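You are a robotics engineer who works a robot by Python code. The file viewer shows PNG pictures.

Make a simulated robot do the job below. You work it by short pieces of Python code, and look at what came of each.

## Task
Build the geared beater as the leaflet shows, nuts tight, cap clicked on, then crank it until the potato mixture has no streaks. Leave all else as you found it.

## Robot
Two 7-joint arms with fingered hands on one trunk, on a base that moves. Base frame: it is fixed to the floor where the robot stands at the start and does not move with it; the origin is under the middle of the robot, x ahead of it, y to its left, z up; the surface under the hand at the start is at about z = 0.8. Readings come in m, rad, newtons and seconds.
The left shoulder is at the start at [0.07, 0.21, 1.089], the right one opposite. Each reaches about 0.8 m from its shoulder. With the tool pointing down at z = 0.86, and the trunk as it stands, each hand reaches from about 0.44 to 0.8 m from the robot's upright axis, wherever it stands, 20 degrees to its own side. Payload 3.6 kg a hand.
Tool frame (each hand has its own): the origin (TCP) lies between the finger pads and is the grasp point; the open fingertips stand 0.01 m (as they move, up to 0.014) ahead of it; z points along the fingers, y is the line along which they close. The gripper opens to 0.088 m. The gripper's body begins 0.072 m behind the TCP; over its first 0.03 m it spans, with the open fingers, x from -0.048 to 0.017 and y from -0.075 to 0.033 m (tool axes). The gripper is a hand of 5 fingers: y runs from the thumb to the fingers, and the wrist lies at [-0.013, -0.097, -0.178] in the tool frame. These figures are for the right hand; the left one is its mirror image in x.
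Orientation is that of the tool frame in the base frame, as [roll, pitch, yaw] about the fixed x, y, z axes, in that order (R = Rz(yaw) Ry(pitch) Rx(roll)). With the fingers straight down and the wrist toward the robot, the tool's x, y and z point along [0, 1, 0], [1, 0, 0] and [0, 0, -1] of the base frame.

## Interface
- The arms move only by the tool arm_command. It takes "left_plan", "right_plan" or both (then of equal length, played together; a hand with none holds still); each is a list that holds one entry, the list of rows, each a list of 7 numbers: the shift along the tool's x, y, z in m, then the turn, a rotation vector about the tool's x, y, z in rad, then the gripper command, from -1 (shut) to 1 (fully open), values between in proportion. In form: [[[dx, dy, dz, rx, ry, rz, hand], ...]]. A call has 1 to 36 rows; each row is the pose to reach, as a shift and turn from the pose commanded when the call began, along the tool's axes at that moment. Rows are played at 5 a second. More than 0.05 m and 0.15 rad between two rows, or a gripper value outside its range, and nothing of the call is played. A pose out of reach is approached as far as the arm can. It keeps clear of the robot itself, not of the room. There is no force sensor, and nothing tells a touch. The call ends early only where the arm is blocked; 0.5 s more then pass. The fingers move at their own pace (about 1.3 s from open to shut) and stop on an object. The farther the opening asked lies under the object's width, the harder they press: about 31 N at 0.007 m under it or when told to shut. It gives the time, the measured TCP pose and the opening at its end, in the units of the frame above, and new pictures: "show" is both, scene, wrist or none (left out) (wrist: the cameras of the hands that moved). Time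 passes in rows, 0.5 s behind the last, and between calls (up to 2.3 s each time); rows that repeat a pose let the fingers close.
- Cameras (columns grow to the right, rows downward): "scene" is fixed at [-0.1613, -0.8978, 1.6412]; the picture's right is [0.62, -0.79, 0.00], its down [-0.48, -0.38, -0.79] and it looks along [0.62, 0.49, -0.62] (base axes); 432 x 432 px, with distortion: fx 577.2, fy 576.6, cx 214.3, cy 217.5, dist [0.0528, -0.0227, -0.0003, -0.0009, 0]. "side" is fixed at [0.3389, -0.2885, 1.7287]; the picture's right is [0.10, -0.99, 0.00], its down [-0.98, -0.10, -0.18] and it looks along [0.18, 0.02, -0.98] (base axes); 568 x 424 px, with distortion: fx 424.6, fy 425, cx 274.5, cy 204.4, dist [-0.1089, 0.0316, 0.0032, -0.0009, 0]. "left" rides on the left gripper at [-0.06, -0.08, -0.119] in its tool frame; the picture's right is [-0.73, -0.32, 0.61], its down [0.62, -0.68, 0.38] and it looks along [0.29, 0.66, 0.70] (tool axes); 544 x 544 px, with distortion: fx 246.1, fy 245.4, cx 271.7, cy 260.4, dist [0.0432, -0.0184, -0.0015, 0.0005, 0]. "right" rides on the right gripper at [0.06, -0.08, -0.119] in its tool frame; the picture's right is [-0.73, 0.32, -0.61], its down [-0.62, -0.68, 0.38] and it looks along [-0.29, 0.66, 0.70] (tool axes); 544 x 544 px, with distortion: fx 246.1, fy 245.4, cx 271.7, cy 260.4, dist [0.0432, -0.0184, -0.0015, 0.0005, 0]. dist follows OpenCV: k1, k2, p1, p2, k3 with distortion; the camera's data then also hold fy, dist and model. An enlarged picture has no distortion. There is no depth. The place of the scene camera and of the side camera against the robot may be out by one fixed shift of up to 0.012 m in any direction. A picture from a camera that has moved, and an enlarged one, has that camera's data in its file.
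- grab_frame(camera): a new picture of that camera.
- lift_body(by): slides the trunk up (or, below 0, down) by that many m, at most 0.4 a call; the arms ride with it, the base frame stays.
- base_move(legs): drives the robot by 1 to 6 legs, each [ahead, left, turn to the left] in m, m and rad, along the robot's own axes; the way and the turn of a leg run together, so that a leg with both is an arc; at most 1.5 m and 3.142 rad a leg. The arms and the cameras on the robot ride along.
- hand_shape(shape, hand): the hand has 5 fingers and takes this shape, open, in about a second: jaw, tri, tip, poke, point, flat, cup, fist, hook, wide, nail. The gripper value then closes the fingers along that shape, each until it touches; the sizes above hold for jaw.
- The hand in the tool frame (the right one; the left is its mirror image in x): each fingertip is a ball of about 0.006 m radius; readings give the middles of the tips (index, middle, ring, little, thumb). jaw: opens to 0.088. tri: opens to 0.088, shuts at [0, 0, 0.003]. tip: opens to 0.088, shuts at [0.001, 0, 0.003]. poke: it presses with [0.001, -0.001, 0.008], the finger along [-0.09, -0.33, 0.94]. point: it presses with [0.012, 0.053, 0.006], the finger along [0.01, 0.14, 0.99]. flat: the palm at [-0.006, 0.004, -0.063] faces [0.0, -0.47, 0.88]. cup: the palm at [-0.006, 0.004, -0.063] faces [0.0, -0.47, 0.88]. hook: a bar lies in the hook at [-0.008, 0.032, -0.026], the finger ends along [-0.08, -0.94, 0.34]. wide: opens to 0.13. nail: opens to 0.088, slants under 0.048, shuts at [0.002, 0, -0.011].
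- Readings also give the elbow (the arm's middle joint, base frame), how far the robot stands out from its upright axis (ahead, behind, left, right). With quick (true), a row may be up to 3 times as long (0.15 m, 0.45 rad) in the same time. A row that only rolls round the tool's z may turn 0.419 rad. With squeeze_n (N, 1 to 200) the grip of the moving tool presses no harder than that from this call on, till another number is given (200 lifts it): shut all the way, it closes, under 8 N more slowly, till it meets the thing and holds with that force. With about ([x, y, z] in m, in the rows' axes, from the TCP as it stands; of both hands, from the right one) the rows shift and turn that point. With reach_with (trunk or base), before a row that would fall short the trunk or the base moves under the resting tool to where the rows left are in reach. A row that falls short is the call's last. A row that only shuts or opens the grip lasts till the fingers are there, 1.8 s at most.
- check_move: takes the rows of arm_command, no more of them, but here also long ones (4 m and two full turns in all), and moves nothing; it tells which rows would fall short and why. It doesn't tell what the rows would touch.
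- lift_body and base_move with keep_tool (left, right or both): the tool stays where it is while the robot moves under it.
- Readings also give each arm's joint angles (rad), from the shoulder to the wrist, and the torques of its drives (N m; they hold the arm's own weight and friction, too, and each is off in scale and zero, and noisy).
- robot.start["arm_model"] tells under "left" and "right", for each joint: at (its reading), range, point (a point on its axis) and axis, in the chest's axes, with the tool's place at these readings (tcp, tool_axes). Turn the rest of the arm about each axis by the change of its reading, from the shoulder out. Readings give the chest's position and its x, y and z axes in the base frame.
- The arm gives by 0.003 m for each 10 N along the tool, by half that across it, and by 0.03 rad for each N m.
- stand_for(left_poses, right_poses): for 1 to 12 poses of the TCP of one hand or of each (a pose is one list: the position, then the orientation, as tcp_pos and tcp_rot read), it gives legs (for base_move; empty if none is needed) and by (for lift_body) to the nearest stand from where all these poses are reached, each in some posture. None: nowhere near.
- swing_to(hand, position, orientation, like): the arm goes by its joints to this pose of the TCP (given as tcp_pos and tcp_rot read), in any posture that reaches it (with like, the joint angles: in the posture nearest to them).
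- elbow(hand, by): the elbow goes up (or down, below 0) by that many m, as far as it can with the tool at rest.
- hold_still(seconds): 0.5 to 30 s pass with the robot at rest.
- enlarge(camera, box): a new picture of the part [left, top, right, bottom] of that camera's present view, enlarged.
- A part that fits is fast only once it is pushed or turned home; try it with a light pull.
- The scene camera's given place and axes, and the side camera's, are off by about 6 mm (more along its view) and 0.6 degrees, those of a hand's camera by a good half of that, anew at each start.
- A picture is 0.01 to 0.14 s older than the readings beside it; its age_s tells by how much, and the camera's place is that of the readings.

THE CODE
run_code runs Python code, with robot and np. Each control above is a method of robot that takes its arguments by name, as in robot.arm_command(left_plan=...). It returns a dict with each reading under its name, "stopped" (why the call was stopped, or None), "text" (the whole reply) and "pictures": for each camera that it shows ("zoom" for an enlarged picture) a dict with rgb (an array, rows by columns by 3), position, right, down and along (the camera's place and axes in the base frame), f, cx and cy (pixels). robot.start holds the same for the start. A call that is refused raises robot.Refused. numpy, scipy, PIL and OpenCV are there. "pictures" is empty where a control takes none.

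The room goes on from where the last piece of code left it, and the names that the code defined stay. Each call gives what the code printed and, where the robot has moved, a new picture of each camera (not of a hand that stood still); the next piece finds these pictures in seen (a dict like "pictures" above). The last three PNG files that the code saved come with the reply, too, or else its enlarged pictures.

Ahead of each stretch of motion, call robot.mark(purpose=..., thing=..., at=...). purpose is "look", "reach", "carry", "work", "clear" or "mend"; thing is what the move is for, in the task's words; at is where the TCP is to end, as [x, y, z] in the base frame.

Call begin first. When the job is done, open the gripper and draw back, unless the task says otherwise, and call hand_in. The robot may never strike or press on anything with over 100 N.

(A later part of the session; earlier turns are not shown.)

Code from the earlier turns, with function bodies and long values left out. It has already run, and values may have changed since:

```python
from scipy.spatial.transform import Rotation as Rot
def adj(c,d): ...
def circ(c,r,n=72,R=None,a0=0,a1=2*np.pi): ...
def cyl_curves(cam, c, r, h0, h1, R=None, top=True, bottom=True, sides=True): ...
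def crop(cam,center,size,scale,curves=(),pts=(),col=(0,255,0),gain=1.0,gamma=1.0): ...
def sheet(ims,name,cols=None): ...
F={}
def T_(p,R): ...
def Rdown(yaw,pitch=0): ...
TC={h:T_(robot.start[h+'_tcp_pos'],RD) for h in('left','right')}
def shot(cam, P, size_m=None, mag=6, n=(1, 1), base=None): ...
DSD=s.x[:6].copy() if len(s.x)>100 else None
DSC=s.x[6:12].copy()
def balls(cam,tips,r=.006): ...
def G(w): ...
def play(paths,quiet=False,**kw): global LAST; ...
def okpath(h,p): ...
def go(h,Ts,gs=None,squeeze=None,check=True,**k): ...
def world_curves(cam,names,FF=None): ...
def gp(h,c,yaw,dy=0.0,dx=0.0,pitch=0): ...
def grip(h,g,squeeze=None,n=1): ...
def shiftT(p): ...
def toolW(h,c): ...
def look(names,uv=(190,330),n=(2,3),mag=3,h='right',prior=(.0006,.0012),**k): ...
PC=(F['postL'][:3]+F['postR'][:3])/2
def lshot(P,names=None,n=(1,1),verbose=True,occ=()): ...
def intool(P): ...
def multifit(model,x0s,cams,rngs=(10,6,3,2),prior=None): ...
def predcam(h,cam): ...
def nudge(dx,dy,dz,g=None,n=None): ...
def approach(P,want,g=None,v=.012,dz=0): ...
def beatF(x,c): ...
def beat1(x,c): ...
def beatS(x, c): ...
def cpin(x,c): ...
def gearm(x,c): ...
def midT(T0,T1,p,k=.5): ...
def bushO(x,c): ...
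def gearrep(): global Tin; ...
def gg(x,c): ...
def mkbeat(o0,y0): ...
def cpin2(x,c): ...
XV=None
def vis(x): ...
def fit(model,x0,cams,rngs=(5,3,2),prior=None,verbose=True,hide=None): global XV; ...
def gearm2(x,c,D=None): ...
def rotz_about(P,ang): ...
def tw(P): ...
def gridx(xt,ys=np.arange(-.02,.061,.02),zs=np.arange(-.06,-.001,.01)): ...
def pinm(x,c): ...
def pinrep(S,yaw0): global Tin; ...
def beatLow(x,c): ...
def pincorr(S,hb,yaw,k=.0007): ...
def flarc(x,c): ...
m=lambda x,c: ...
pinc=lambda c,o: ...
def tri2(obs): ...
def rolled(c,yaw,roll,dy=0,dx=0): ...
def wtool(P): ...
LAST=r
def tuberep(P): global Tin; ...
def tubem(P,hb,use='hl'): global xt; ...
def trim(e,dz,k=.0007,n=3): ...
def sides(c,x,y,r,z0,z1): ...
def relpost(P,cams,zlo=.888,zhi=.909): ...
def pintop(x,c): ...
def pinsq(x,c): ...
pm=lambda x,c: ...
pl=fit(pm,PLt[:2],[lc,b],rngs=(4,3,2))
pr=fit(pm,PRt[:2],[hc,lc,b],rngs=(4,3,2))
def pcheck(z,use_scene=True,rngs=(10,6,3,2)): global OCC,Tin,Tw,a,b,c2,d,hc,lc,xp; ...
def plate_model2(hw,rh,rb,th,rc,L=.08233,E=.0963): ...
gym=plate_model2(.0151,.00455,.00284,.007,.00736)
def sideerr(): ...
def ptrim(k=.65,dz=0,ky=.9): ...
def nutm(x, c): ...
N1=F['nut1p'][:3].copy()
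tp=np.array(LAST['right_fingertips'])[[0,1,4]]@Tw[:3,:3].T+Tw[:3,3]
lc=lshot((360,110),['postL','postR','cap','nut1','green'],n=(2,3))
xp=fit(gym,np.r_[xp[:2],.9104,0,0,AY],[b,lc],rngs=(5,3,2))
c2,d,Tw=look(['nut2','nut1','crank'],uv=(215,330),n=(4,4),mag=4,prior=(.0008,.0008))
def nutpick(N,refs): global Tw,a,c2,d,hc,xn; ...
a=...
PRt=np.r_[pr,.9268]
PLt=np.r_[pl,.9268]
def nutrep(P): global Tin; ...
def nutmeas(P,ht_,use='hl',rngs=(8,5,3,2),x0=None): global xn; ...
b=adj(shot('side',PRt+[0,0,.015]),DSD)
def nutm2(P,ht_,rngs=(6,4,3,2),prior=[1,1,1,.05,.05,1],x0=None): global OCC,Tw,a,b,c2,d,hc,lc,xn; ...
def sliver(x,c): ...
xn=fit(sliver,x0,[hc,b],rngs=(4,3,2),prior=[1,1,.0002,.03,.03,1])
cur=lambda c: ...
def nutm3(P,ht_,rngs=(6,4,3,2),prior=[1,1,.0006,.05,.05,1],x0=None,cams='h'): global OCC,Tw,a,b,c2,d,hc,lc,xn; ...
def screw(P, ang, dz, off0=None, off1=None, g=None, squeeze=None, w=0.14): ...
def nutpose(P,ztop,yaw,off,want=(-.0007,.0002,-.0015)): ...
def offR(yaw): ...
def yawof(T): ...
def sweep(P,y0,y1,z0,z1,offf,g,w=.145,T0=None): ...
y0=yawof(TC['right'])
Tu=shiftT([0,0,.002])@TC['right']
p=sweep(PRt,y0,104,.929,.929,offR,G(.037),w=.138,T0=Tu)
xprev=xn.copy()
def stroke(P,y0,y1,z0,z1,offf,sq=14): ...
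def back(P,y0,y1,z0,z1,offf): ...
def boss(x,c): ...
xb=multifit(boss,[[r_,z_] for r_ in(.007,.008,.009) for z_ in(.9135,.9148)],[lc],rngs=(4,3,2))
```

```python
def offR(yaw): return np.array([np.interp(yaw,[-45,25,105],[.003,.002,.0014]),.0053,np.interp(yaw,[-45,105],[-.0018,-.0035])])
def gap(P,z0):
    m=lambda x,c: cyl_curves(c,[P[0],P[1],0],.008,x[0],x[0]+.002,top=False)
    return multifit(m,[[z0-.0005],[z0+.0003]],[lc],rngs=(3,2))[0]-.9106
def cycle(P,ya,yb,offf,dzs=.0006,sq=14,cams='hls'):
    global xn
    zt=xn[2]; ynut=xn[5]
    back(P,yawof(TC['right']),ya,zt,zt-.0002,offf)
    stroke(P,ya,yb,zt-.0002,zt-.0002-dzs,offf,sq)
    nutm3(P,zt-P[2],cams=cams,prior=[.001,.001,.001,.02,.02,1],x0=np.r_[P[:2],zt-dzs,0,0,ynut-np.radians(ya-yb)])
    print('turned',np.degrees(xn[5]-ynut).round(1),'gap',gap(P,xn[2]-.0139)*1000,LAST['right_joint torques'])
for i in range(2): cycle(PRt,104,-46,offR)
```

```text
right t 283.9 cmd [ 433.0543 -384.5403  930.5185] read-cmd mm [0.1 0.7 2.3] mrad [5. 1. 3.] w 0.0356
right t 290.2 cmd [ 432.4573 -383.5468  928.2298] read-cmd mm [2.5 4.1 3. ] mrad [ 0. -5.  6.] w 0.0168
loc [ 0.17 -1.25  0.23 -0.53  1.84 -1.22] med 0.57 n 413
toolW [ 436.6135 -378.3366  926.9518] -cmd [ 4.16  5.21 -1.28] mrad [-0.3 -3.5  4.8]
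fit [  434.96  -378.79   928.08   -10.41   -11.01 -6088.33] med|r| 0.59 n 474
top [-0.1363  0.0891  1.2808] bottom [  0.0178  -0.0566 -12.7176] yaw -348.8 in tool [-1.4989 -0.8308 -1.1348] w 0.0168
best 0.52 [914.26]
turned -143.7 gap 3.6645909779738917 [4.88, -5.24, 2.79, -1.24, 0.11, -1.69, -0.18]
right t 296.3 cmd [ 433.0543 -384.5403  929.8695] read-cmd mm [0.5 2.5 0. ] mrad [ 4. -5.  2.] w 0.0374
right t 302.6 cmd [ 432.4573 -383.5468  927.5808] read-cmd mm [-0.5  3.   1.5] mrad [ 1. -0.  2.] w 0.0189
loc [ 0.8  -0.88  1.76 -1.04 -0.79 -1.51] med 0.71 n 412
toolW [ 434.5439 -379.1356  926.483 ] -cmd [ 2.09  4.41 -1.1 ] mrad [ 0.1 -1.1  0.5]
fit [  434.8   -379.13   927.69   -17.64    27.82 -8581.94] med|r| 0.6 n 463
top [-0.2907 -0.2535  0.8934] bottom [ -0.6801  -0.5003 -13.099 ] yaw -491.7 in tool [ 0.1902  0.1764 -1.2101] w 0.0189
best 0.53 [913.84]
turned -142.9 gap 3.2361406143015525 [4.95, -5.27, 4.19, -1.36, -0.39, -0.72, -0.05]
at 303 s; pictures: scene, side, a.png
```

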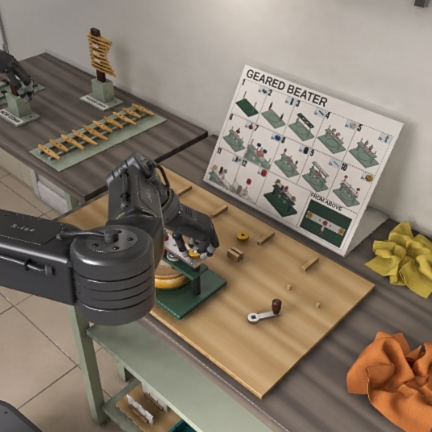

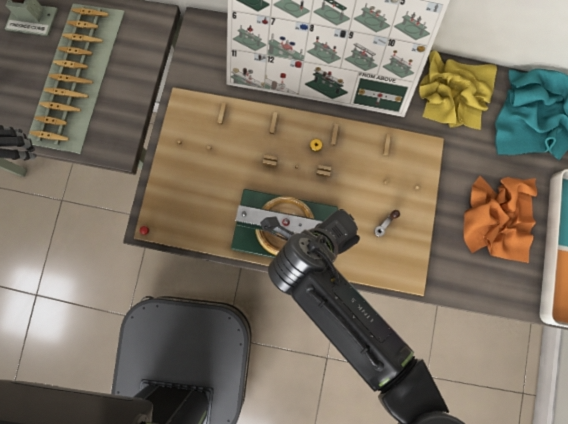

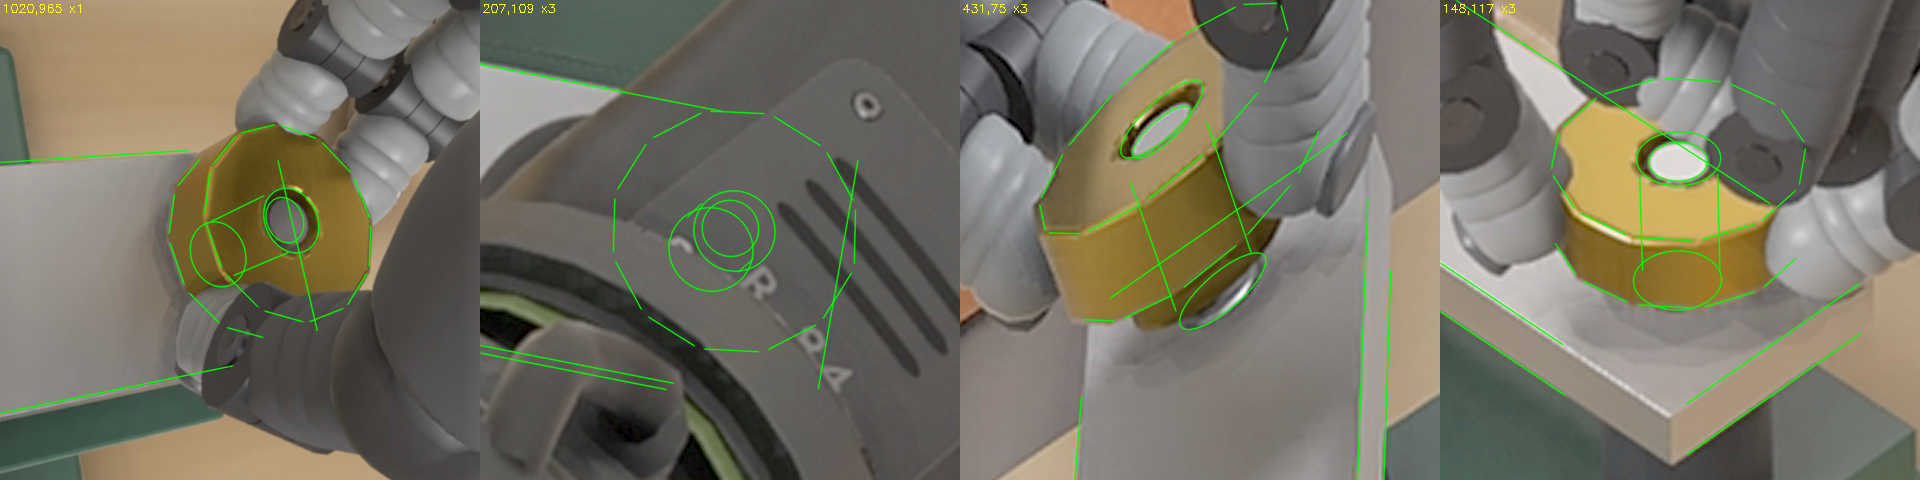

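```python
import io,contextlib
def cycleq(*a_,**k):
    s=io.StringIO()
    with contextlib.redirect_stdout(s): cycle(*a_,**k)
    L=s.getvalue().splitlines(); print('\n'.join(l for l in L if l.startswith(('top','turned','!!!','toolW'))))
    return float([l for l in L if l.startswith('turned')][0].split()[3])
gprev=3.24
for i in range(5):
    g_=cycleq(PRt,104,-46,offR,dzs=.0005)
    if g_<.9 or gprev-g_<.2 or np.hypot(*(xn[:2]-PRt[:2]))>.0012: break
    gprev=g_
```

```text
toolW [ 437.2006 -377.1202  925.3909] -cmd [ 4.74  6.43 -1.9 ] mrad [ 2.4 -4.4  2.6]
top [0.083  0.0491 0.2796] bottom [  0.3558  -0.1419 -13.7164] yaw -642.5 in tool [-2.6342 -0.1828 -1.7017] w 0.0186
turned -150.8 gap 2.5365164496659043 [5.94, -5.39, 3.98, -1.32, -0.32, -1.16, -0.1]
toolW [ 435.748  -377.8383  925.4359] -cmd [ 3.29  5.71 -1.24] mrad [-2.7 -5.3 -5.4]
top [ 0.0539 -0.0394 -0.2646] bottom [  0.1296  -0.1962 -14.2635] yaw -789.5 in tool [-1.1773  0.3701 -1.0998] w 0.0187
turned -147.0 gap 2.1562833485797572 [4.73, -5.45, 3.94, -1.24, -0.15, -1.23, -0.07]
toolW [ 437.4814 -376.4171  924.1734] -cmd [ 5.02  7.13 -1.96] mrad [  1.8 -11.2  -3.3]
top [-0.3351  0.0222 -0.5609] bottom [  0.122   -0.1747 -14.552 ] yaw -928.2 in tool [-3.6337 -0.1132 -2.1005] w 0.0191
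turned -138.7 gap 2.0744751703108966 [5.2, -5.62, 4.17, -1.04, -0.21, -0.98, -0.07]
at 340 s; pictures: scene, side, a.png
```

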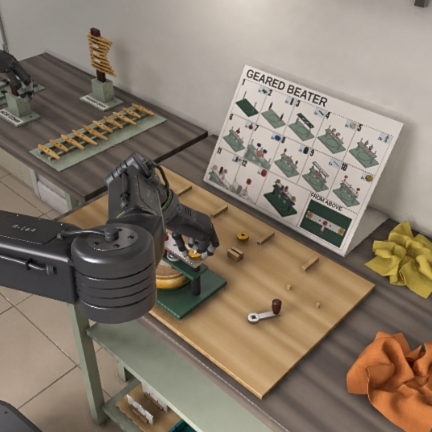

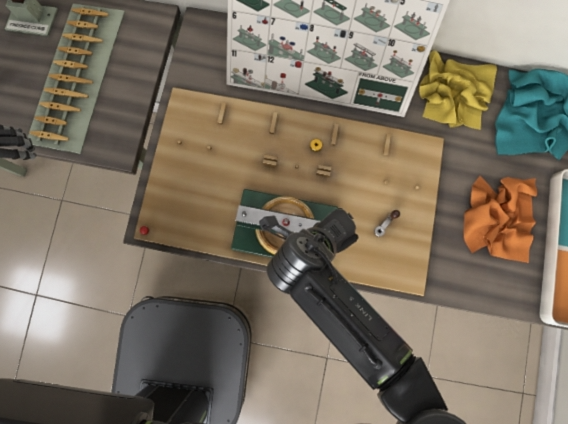

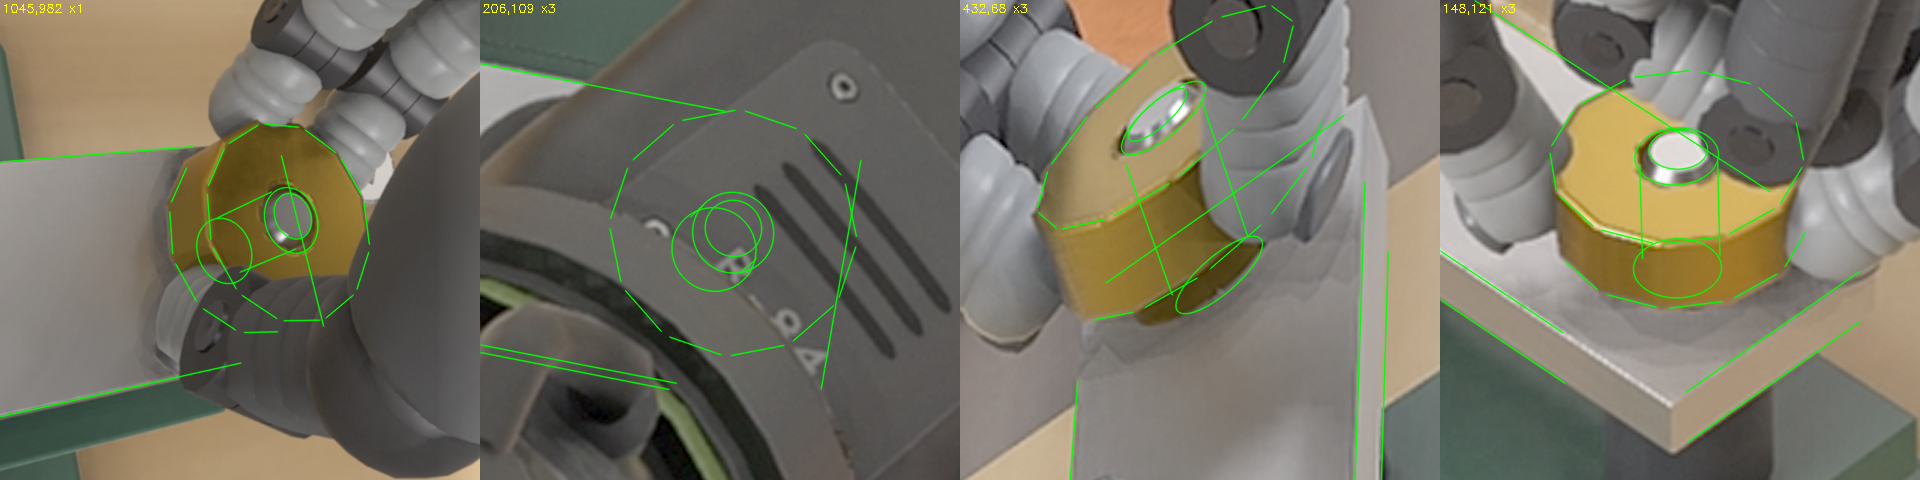

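```python
def nutz(P,cam,z0,y0):
    def m(x,c):
        cur=nutm(np.r_[P[0],P[1],x[0],0,0,x[1]],c); return cur
    global XV
    def m2(x,c):
        global XV
        xv=XV; XV=None if xv is None else np.r_[P[0],P[1],xv[0],0,0,xv[1]]
        try: return m(x,c)
        finally: XV=xv
    x=multifit(m2,[[z0+dz,y0+dy] for dz in(-.0005,.0003) for dy in(-.15,0,.15)],[cam],rngs=(3,2)); return x,m2
x,m2=nutz(PRt,a,xn[2],xn[5]); print((x[0]-PRt[2])*1000,np.degrees(x[1]))
LN=['postL','cap','nut1','shortL','grey']
lc=lshot((360,110),LN,n=(2,3))
print(gap(PRt,x[0]-.0139)*1000, LAST['chest position'])
sheet([crop(a,PRt-[0,0,.005],140,5,m2(x,a),gamma=.7),crop(lc,PRt-[0,0,.008],140,5,m2(x,lc)+world_curves(lc,['grey','postR']),gamma=.6)],'a.png')
```

```text
best 0.53 [   925.48 -16208.05]
-1.322434885494661 -928.653064515351
left cam moved [ 0.62  1.13 -1.15  2.2  -1.16 -1.13]
best 0.36 [912.68]
2.0809410617619317 [0.0023, 0.0013, 1.141]
at 340 s; pictures: a.png
```

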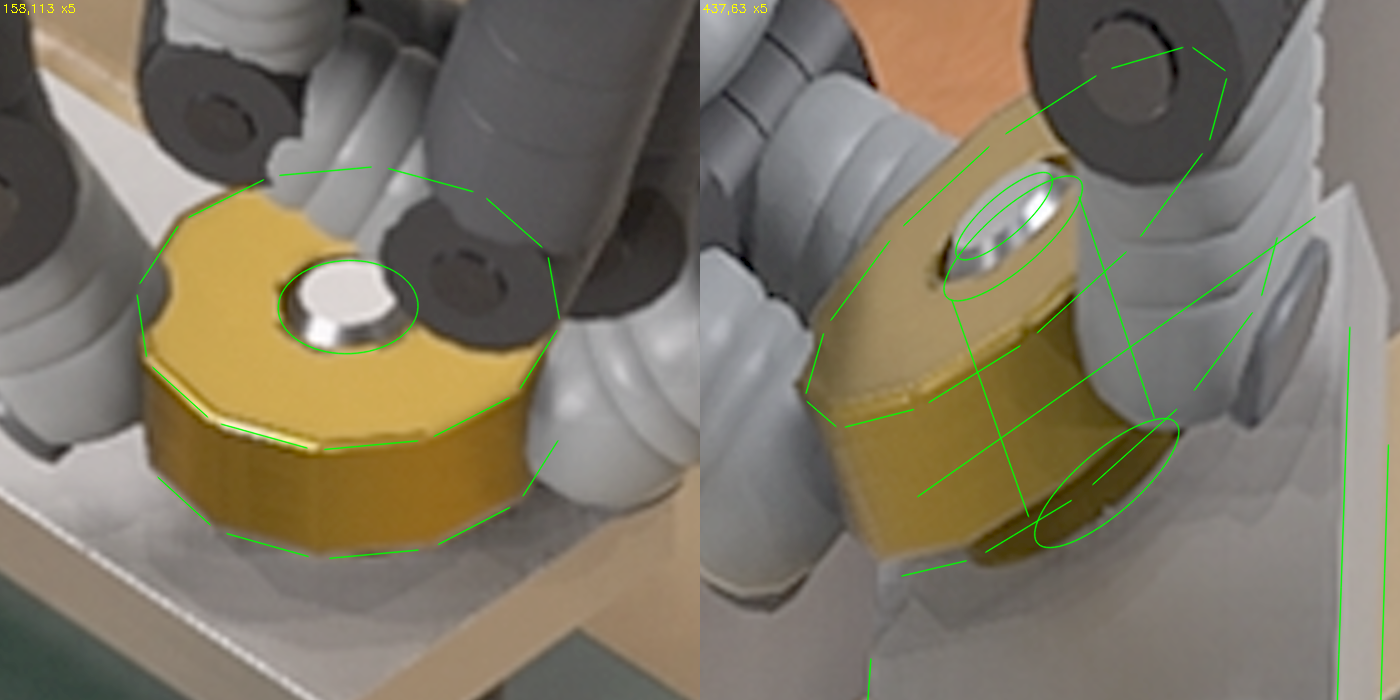

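```python
def stick(P,cam):
    x,m2=nutz(P,cam,xn[2],xn[5])
    pt=fit(lambda x,c:[circ(x[:3],.003)],P,[cam],rngs=(3,2),prior=[.0001,.0001,1],verbose=False)
    return (pt[2]-x[0])*1000
print('stick',stick(PRt,a))
xn[2]=PRt[2]-.0009
for i in range(2):
    g_=cycleq(PRt,104,-46,offR,dzs=.0005,cams='hs'); print('stick',stick(PRt,a))
```

```text
best 0.53 [   925.48 -16208.05]
stick 1.1151538016369589
toolW [ 434.4184 -378.9014  922.93  ] -cmd [ 1.96  4.65 -2.57] mrad [-1.7 -6.4  0.5]
top [ 0.1067 -0.5536 -1.4275] bottom [  0.3638  -0.7408 -15.4239] yaw -1074.7 in tool [ 0.2022  0.9371 -2.4366] w 0.0191
turned -146.5 gap 1.678395871671512 [4.94, -6.18, 3.66, -0.17, 0.23, -0.57, -0.03]
best 0.31 [   925.21 -18696.02]
stick 1.328021968624471
toolW [ 436.2875 -377.9493  922.7228] -cmd [ 3.83  5.6  -2.25] mrad [ 2.7 -9.7 -0.1]
top [-0.2112 -0.1839 -1.592 ] bottom [  0.5841  -0.1125 -15.5692] yaw -1223.4 in tool [-1.7614 -0.165  -2.5018] w 0.0182
turned -148.7 gap 1.1410856994055196 [4.56, -5.14, 2.98, -0.21, 0.44, -0.96, -0.09]
best 0.39 [   924.85 -21349.14]
stick 1.6233391168948286
at 366 s; pictures: scene, side, a.png
```

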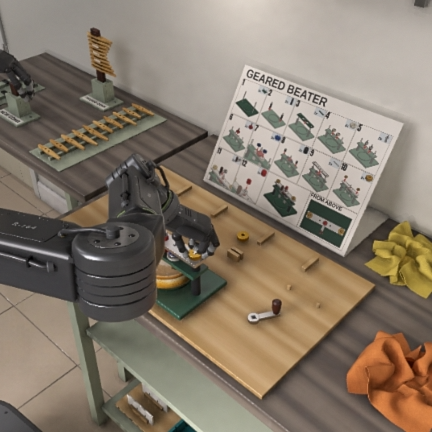

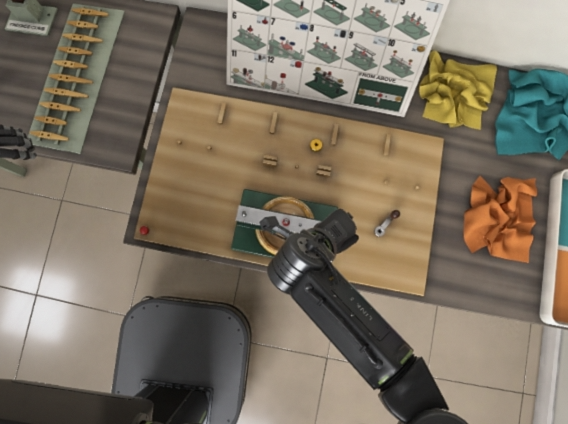

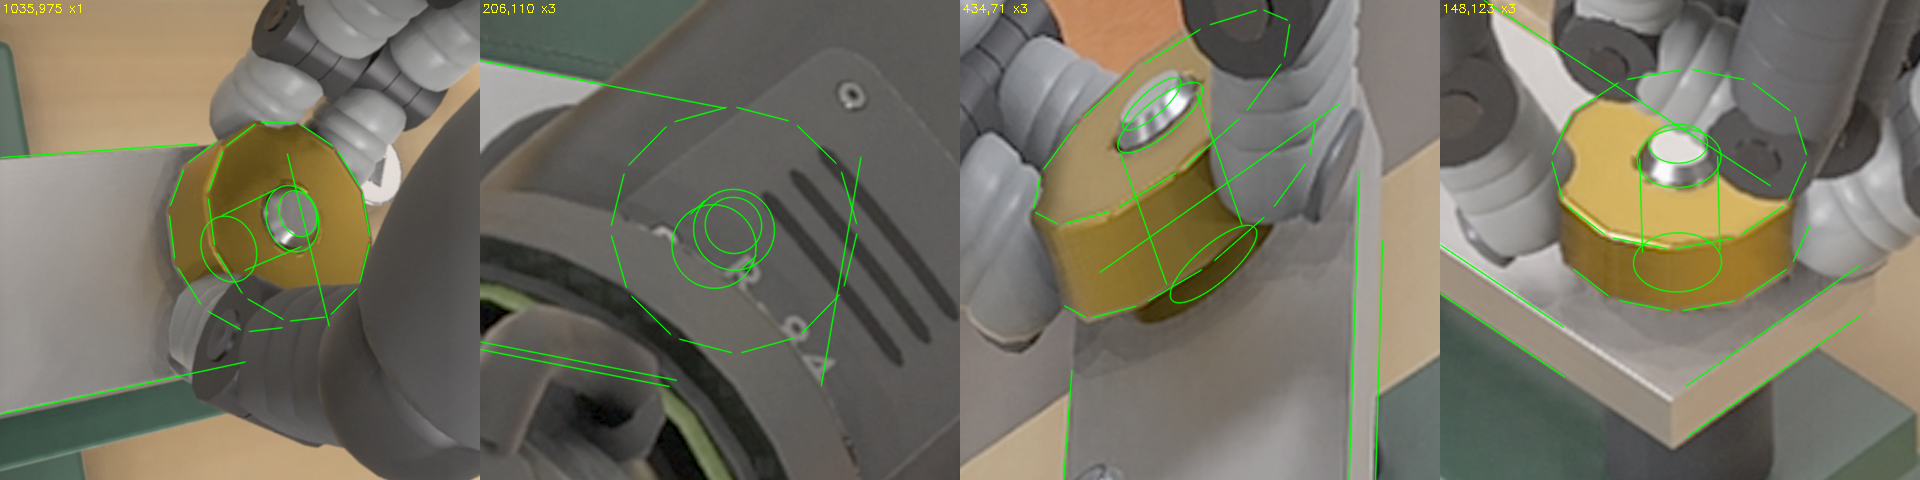

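```python
xn[2]=PRt[2]-.0018
g_=cycleq(PRt,104,-46,offR,dzs=.0005,cams='hs'); print('stick',stick(PRt,a))
def basecheck():
    global b
    b=adj(shot('side',PC,n=(2,1)),DSD)
    x=fit(lambda x,c:[circ([x[0],x[1],.9268],.003)],PLt[:2],[b],rngs=(8,4,2),verbose=False); print('left post moved',(x-PLt[:2])*1000)
basecheck(); print(LAST['right_fingertips'])
```

```text
toolW [ 436.6    -377.5274  922.2709] -cmd [ 4.14  6.02 -2.33] mrad [-1.1 -9.5  0.2]
top [-0.0977  0.0985 -2.2976] bottom [  0.5604   0.0532 -16.282 ] yaw -1370.8 in tool [-2.01   -0.1992 -2.2452] w 0.0181
turned -147.3 gap 0.19616066477712302 [5.7, -5.45, 3.76, -0.71, -0.02, -1.34, -0.07]
best 0.46 [   924.38 -23938.28]
stick 2.1256892456077425
left post moved [0.7509 0.0074]
[[0.0067, 0.0139, 0.0031], [-0.0075, 0.0166, 0.0041], [-0.0207, -0.0041, -0.0557], [-0.0312, -0.0054, -0.0604], [-0.0005, -0.0151, 0.0019]]
at 378 s; pictures: scene, side, a.png
```

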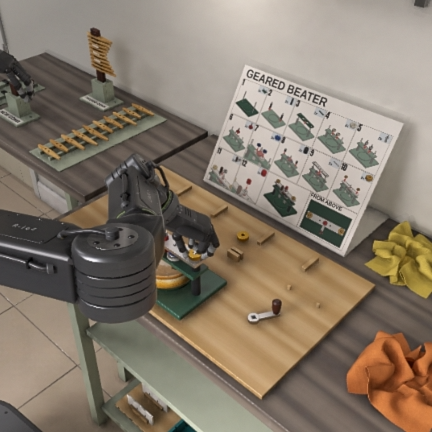

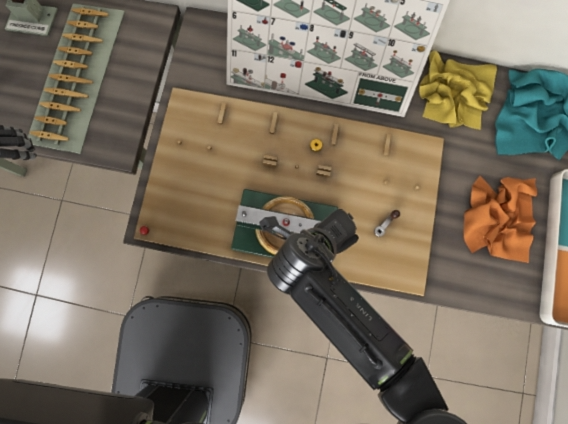

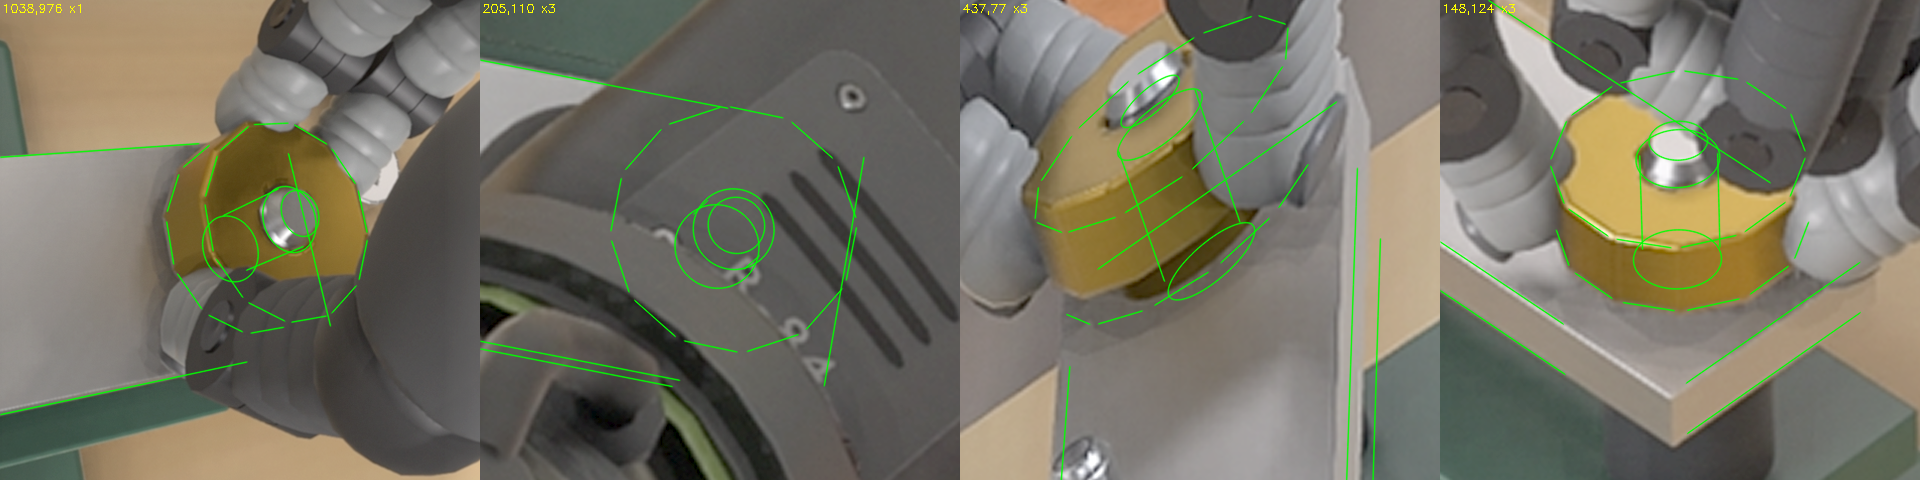

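```python
xnR=xn.copy()
T0=TC['right'].copy()
robot.mark(purpose='clear',thing='brass nut (right)',at=list(T0[:3,3]+[0,0,.035]))
r=play({'right':[(T0,G(.038))]})
Th=gp('right',N1+[0,0,.016],38.4,dy=-.0005,dx=0); Th[:3,3]+=[-.0015,0,0]
robot.mark(purpose='reach',thing='brass nut (left)',at=list(Th[:3,3]))
up=shiftT([0,0,.035])@T0
r=go('right',[up,midT(T0,Th,[.55,-.365,.955],.55),shiftT([0,0,.035])@Th,Th],[G(.038),G(.04),G(.04),G(.04)],blend=.03)
print(LAST['robot x, y, heading'],LAST['left_tcp_pos'],LAST['left_tcp_rot'])
OCC=[]
c2,d,Tw=look(['nut1'],uv=(240,310),n=(2,2),mag=5,prior=(.0015,.0004))
print('in tool',intool(N1))
a=adj(shot('scene',N1),DSC); tp=np.array(LAST['right_fingertips'])[[0,1,4]]@Tw[:3,:3].T+Tw[:3,3]
sheet([crop(c2,N1,500,1.2,world_curves(c2,['nut1'])+balls(c2,tp),gamma=.7),crop(a,N1,300,2,world_curves(a,['nut1'])+balls(a,tp),gamma=.7)],'b.png')
b=adj(shot('side',PC,n=(2,1)),DSD)
pm=lambda x,c:[circ([x[0],x[1],.9268],.003)]
pl2=fit(pm,PLt[:2],[b],rngs=(8,4,2)); pr2=fit(pm,PRt[:2],[b],rngs=(8,4,2)); print((pl2-pl)*1000,(pr2-pr)*1000)
xp=fit(gym,F['grey'],[b],rngs=(5,3,2),prior=[1,1,.0001,.001,.001,1])
sheet([crop(b,xp[:3],(700,430),1.5,gym(xp,b)+pm(pl2,b)+pm(pr2,b),gamma=.7)],'a.png')
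```

```text
right t 380.1 cmd [ 432.4573 -383.5468  924.6   ] read-cmd mm [-1.   2.9  2.4] mrad [-2. -2.  2.] w 0.0376
right hand would fall short: row 1 (row 1: joint 3, 6 at its end (1 is at the shoulder); short by 0.006 m and 0.0 rad; another posture of the arm reaches the last pose; with reach_with the robot looks for a place from which the rows are in reach)
right fingertips at the last pose, as now bent (base frame): [[0.645, -0.327, 0.836], [0.654, -0.338, 0.836], [0.639, -0.368, 0.888], [0.644, -0.377, 0.893], [0.61, -0.365, 0.837]]
Traceback (most recent call last):
  File "code187", line 9, in <module>
    r=go('right',[up,midT(T0,Th,[.55,-.365,.955],.55),shiftT([0,0,.035])@Th,Th],[G(.038),G(.04),G(.04),G(.04)],blend=.03)
  File "code13", line 61, in go
    if check: assert okpath(h,p)
                     ~~~~~~^^^^^
AssertionError
at 380 s; pictures: scene, right, side
```

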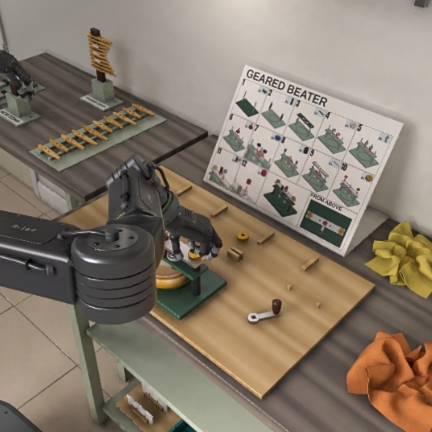

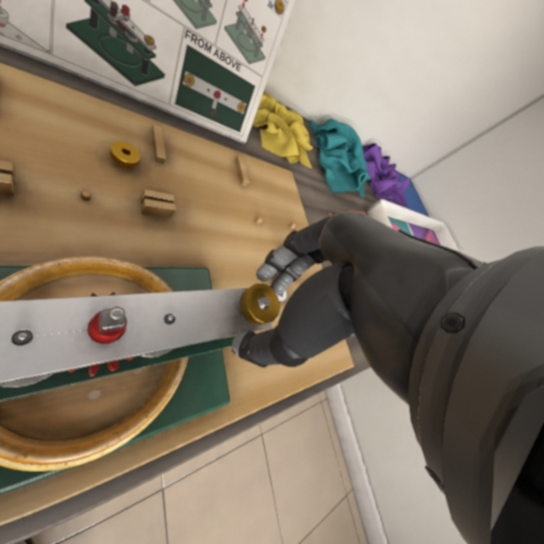

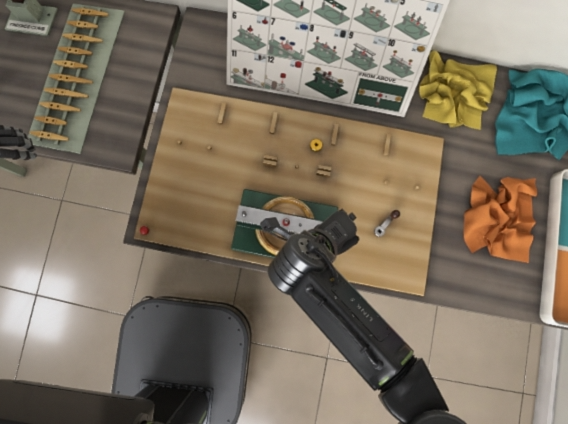

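```python
T0=TC['right'].copy()
up=midT(T0,Th,T0[:3,3]+[0,0,.035],.3)
r=go('right',[up,midT(T0,Th,[.55,-.365,.955],.7),shiftT([0,0,.035])@Th,Th],[G(.038),G(.04),G(.04),G(.04)],blend=.018)
print(LAST['robot x, y, heading'],LAST['left_tcp_pos'],LAST['left_tcp_rot'])
OCC=[]
c2,d,Tw=look(['nut1'],uv=(240,310),n=(2,2),mag=5,prior=(.0015,.0004))
print('in tool',intool(N1))
a=adj(shot('scene',N1),DSC); tp=np.array(LAST['right_fingertips'])[[0,1,4]]@Tw[:3,:3].T+Tw[:3,3]
sheet([crop(c2,N1,500,1.2,world_curves(c2,['nut1'])+balls(c2,tp),gamma=.7),crop(a,N1,300,2,world_curves(a,['nut1'])+balls(a,tp),gamma=.7)],'b.png')
b=adj(shot('side',PC,n=(2,1)),DSD)
pm=lambda x,c:[circ([x[0],x[1],.9268],.003)]
pl2=fit(pm,PLt[:2],[b],rngs=(8,4,2)); pr2=fit(pm,PRt[:2],[b],rngs=(8,4,2)); print((pl2-pl)*1000,(pr2-pr)*1000)
xp=fit(gym,F['grey'],[b],rngs=(5,3,2),prior=[1,1,.0001,.001,.001,1])
sheet([crop(b,xp[:3],(700,430),1.5,gym(xp,b)+pm(pl2,b)+pm(pr2,b),gamma=.7)],'a.png')
```

```text
right t 384.3 cmd [ 630.9222 -350.778   838.3145] read-cmd mm [-1.9  2.9  2. ] mrad [ 0. -0. -0.] w 0.0376
[0.0023, 0.0025, -0.007] [0.4705, 0.1888, 1.0519] [-3.141, 0.0, 0.528]
loc [ 0.72  0.51 -2.66 -0.    0.03  0.01] med 0.32 n 157
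toolW [ 631.5205 -344.9934  833.1331] -cmd [ 0.6   5.78 -5.18] mrad [ 0.4 -0.4  0. ]
in tool [-2.4987  0.5767 13.3188]
fit [ 450.13 -214.85] med|r| 0.34 n 61
fit [ 435.42 -379.53] med|r| 0.18 n 72
[0.7254 0.    ] [ 0.3271 -0.6575]
fit [ 441.92 -297.14  910.61   -1.01    5.93  -87.92] med|r| 0.35 n 410
at 384 s; pictures: scene, right, side, b.png, a.png
```

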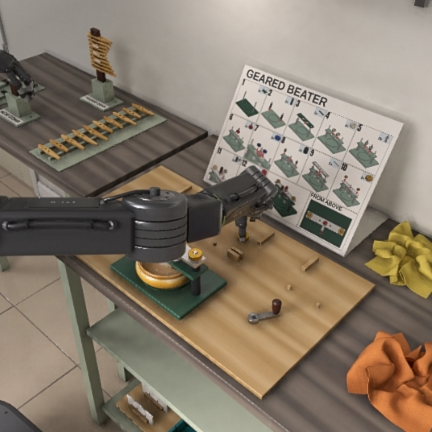

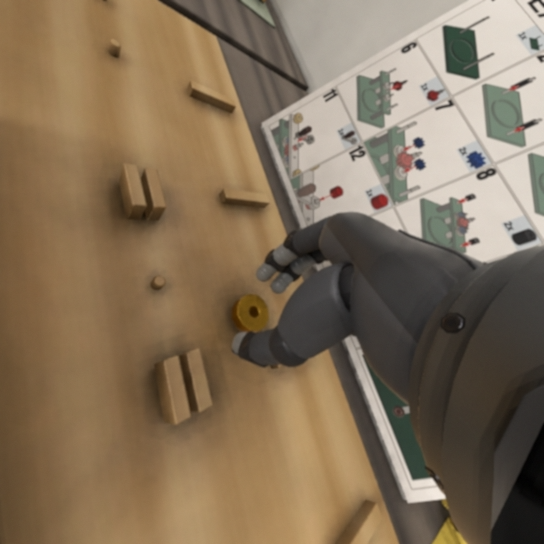

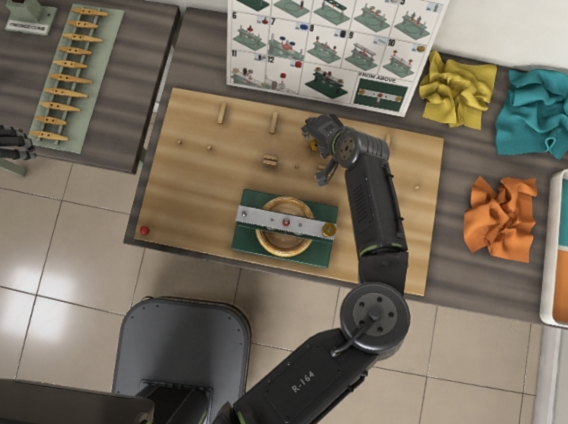

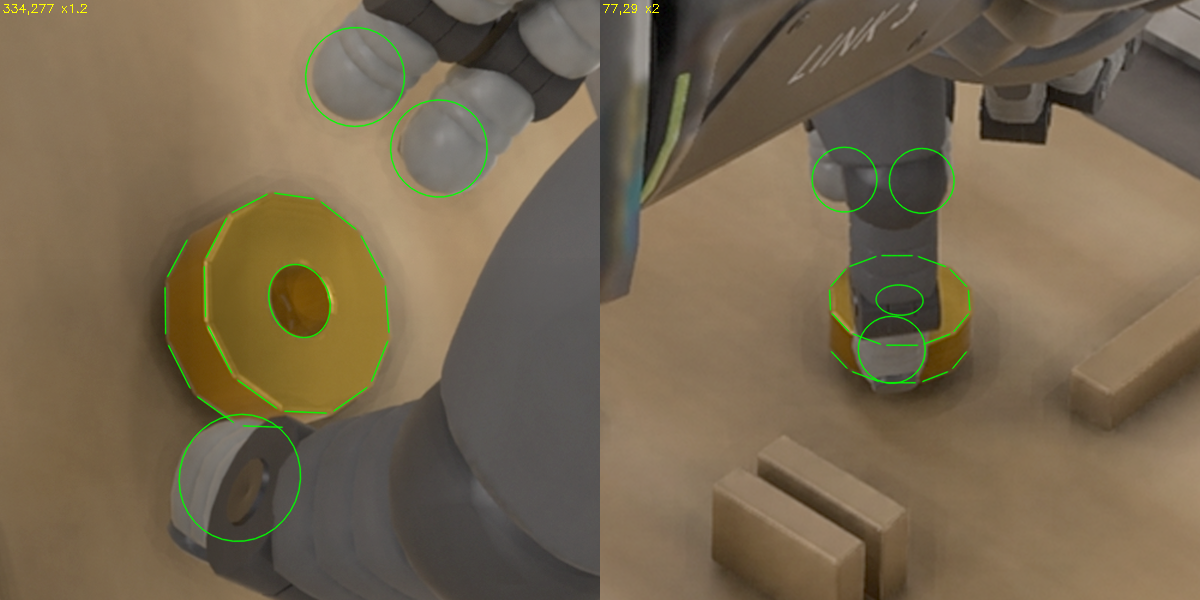

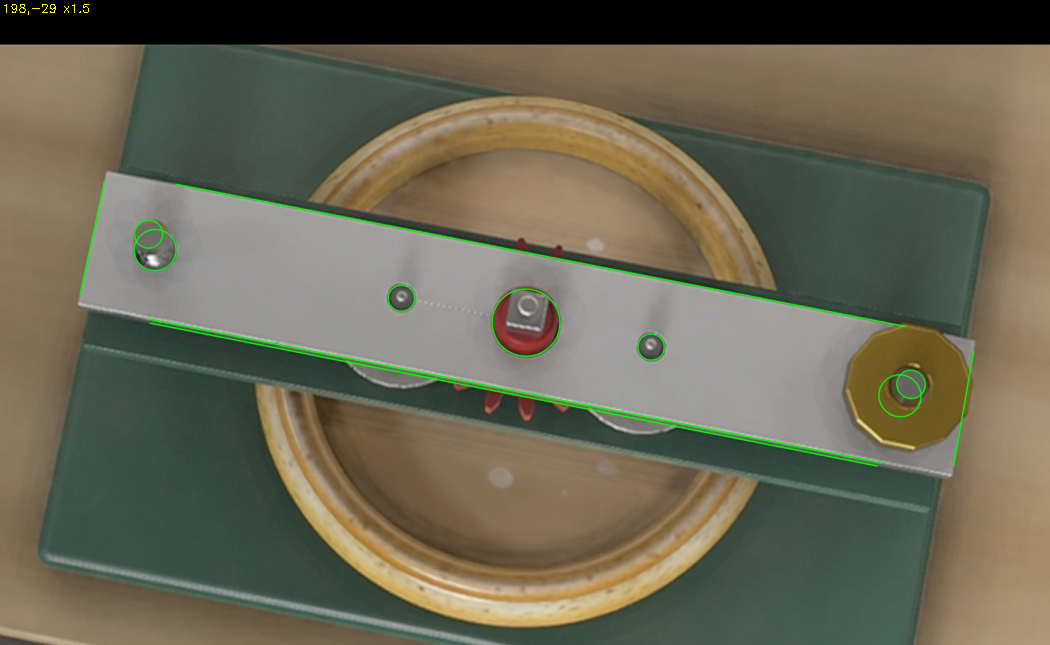

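```python
F['grey']=xp.copy()
Tw[2,3]+=.0008
r=approach(N1,np.array([-.0005,-.0003,-.0015]),g=G(.036),v=.008)
c2,d,Tw=look(['nut1'],uv=(240,310),n=(2,2),mag=5,prior=(.0015,.0004))
e=intool(N1); print('in tool',e,LAST['right_fingertips'])
a=adj(shot('scene',N1),DSC); tp=np.array(LAST['right_fingertips'])[[0,1,4]]@Tw[:3,:3].T+Tw[:3,3]
sheet([crop(c2,N1,500,1.2,world_curves(c2,['nut1'])+balls(c2,tp),gamma=.7),crop(a,N1,300,2,world_curves(a,['nut1'])+balls(a,tp),gamma=.7)],'b.png')
if abs(e[0])<1.8 and abs(e[1]+.5)<2 and -3.5<e[2]<0:
    robot.mark(purpose='carry',thing='brass nut (left)',at=[.448,-.219,.93])
    r=grip('right',-1.,14); print(LAST['right_fingertips'])
    r=nudge(0,0,.02,n=4)
    hc=shot('right',(240,310),mag=5,n=(2,2)); hc=adj(hc,predcam('right',hc)); hc['hand']=True; Tw=toolW('right',hc)
    a=adj(shot('scene',N1+[0,0,.02]),DSC); b=adj(shot('side',N1+[0,0,.02]),DSD)
    xn=multifit(nutm,[[*(N1+[0,0,z]),0,0,F['nut1'][5]] for z in(.018,.021)],[hc],rngs=(8,5,3,2),prior=[1,1,1,.03,.03,1])
    print('in tool',intool(xn))
    sheet([crop(c,xn[:3],s_,500/s_,nutm(xn,c),gamma=.7) for c,s_ in((hc,300),(a,200),(b,150))],'a.png')
```

```text
right t 385.3 cmd [ 631.7929 -351.2353  822.6962] read-cmd mm [-0.8  1.9  1.9] mrad [ 0. -0. -0.] w 0.0354
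loc [ 0.91  1.94 -2.56  0.02  0.03  0.02] med 0.54 n 141
toolW [ 633.7047 -344.9537  817.5374] -cmd [ 1.91  6.28 -5.16] mrad [ 0.4 -0.4  0. ]
in tool [-1.1728 -1.1509 -2.2778] [[0.0076, 0.0239, 0.0046], [-0.0076, 0.0239, 0.0038], [-0.0212, -0.0067, -0.0457], [-0.0307, -0.0068, -0.0522], [0.0003, -0.0252, 0.0032]]
right t 386.9 cmd [ 631.7929 -351.2353  822.6962] read-cmd mm [-1.   1.8  1.6] mrad [ 0. -0. -0.] w 0.0171
[[0.0081, 0.0124, 0.0038], [-0.0076, 0.0159, 0.003], [-0.0221, -0.0059, -0.0517], [-0.0306, -0.0063, -0.0554], [0.0009, -0.0172, 0.0024]]
right t 388.1 cmd [ 631.7929 -351.2353  842.6962] read-cmd mm [0.4 2.2 1.3] mrad [ 0. -0. -0.] w 0.0171
best 0.18 [ 636.85 -349.73  838.54  -18.95    2.27 -343.56]
in tool [-4.2232  0.2859  0.9651]
at 388 s; pictures: scene, right, side, b.png, a.png
```

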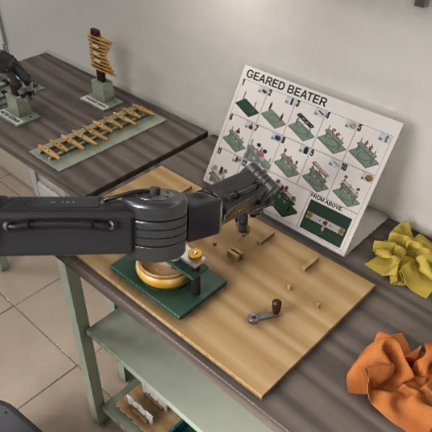

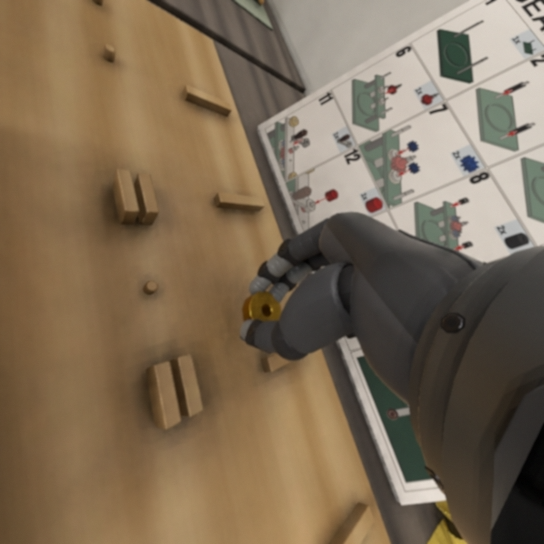

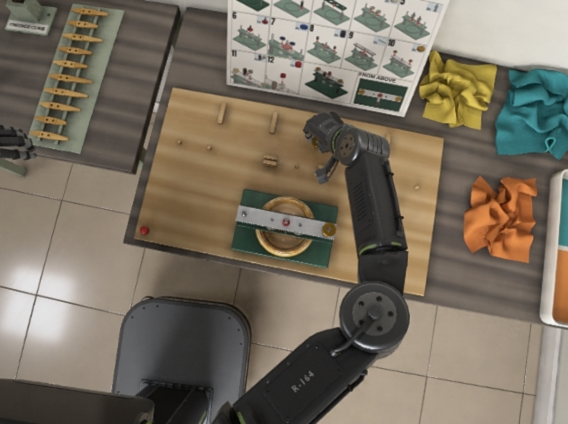

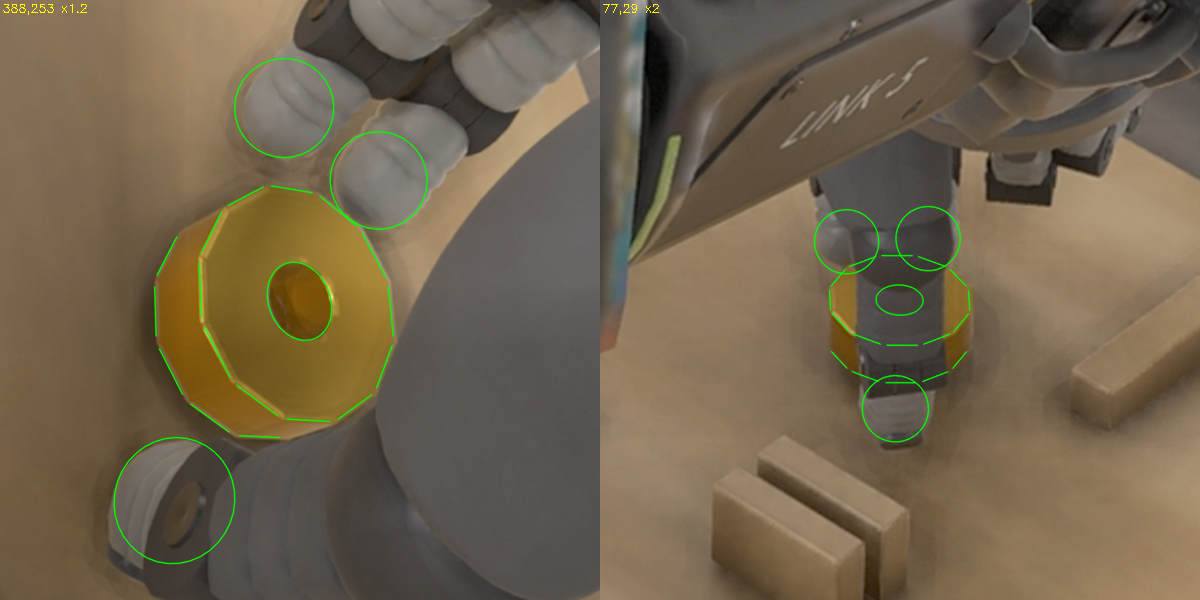

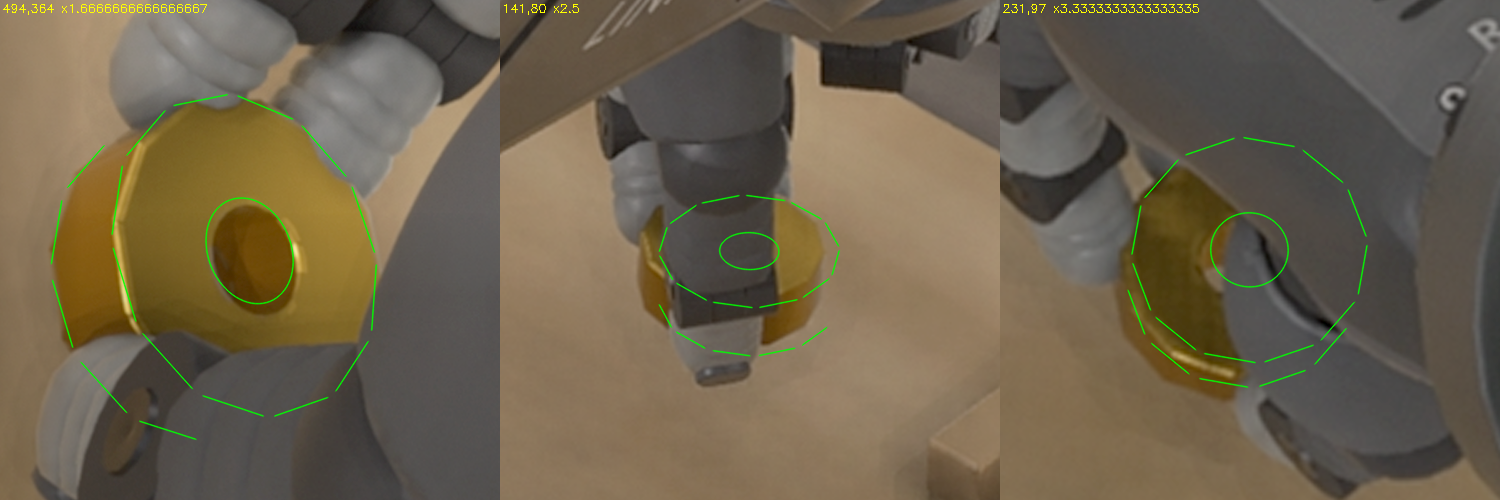

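```python
hc=adj(hc,np.array([.0008,.0015,-.002,0,0,0])); Tw=toolW('right',hc)
st=[np.r_[(Tw@np.r_[x_,y_,-.0022,1])[:3],0,0,F['nut1'][5]+dy] for x_,y_ in((-.002,-.0015),(-.001,0)) for dy in(-.17,0,.17)]
xn=multifit(nutm,st,[hc],rngs=(8,5,3,2),prior=[1,1,.0005,.05,.05,1]); print(intool(xn))
x2=multifit(nutm,[xn],[a,b],rngs=(6,3,2),prior=[1,1,.002,.02,.02,1]); print(intool(x2))
sheet([crop(c,xn[:3],s_,500/s_,nutm(xx,c),gamma=.7) for c,s_,xx in((hc,300,xn),(a,200,x2),(b,150,x2))],'a.png')
```

```text
best 0.49 [ 635.49 -349.1   839.4    23.07   33.27 -505.34]
[-3.5638 -1.9427 -1.8985]
best 0.41 [ 634.76 -348.51  840.95   43.     49.24 -471.68]
[-2.6467 -2.1518 -3.4556]
at 388 s; pictures: a.png
```

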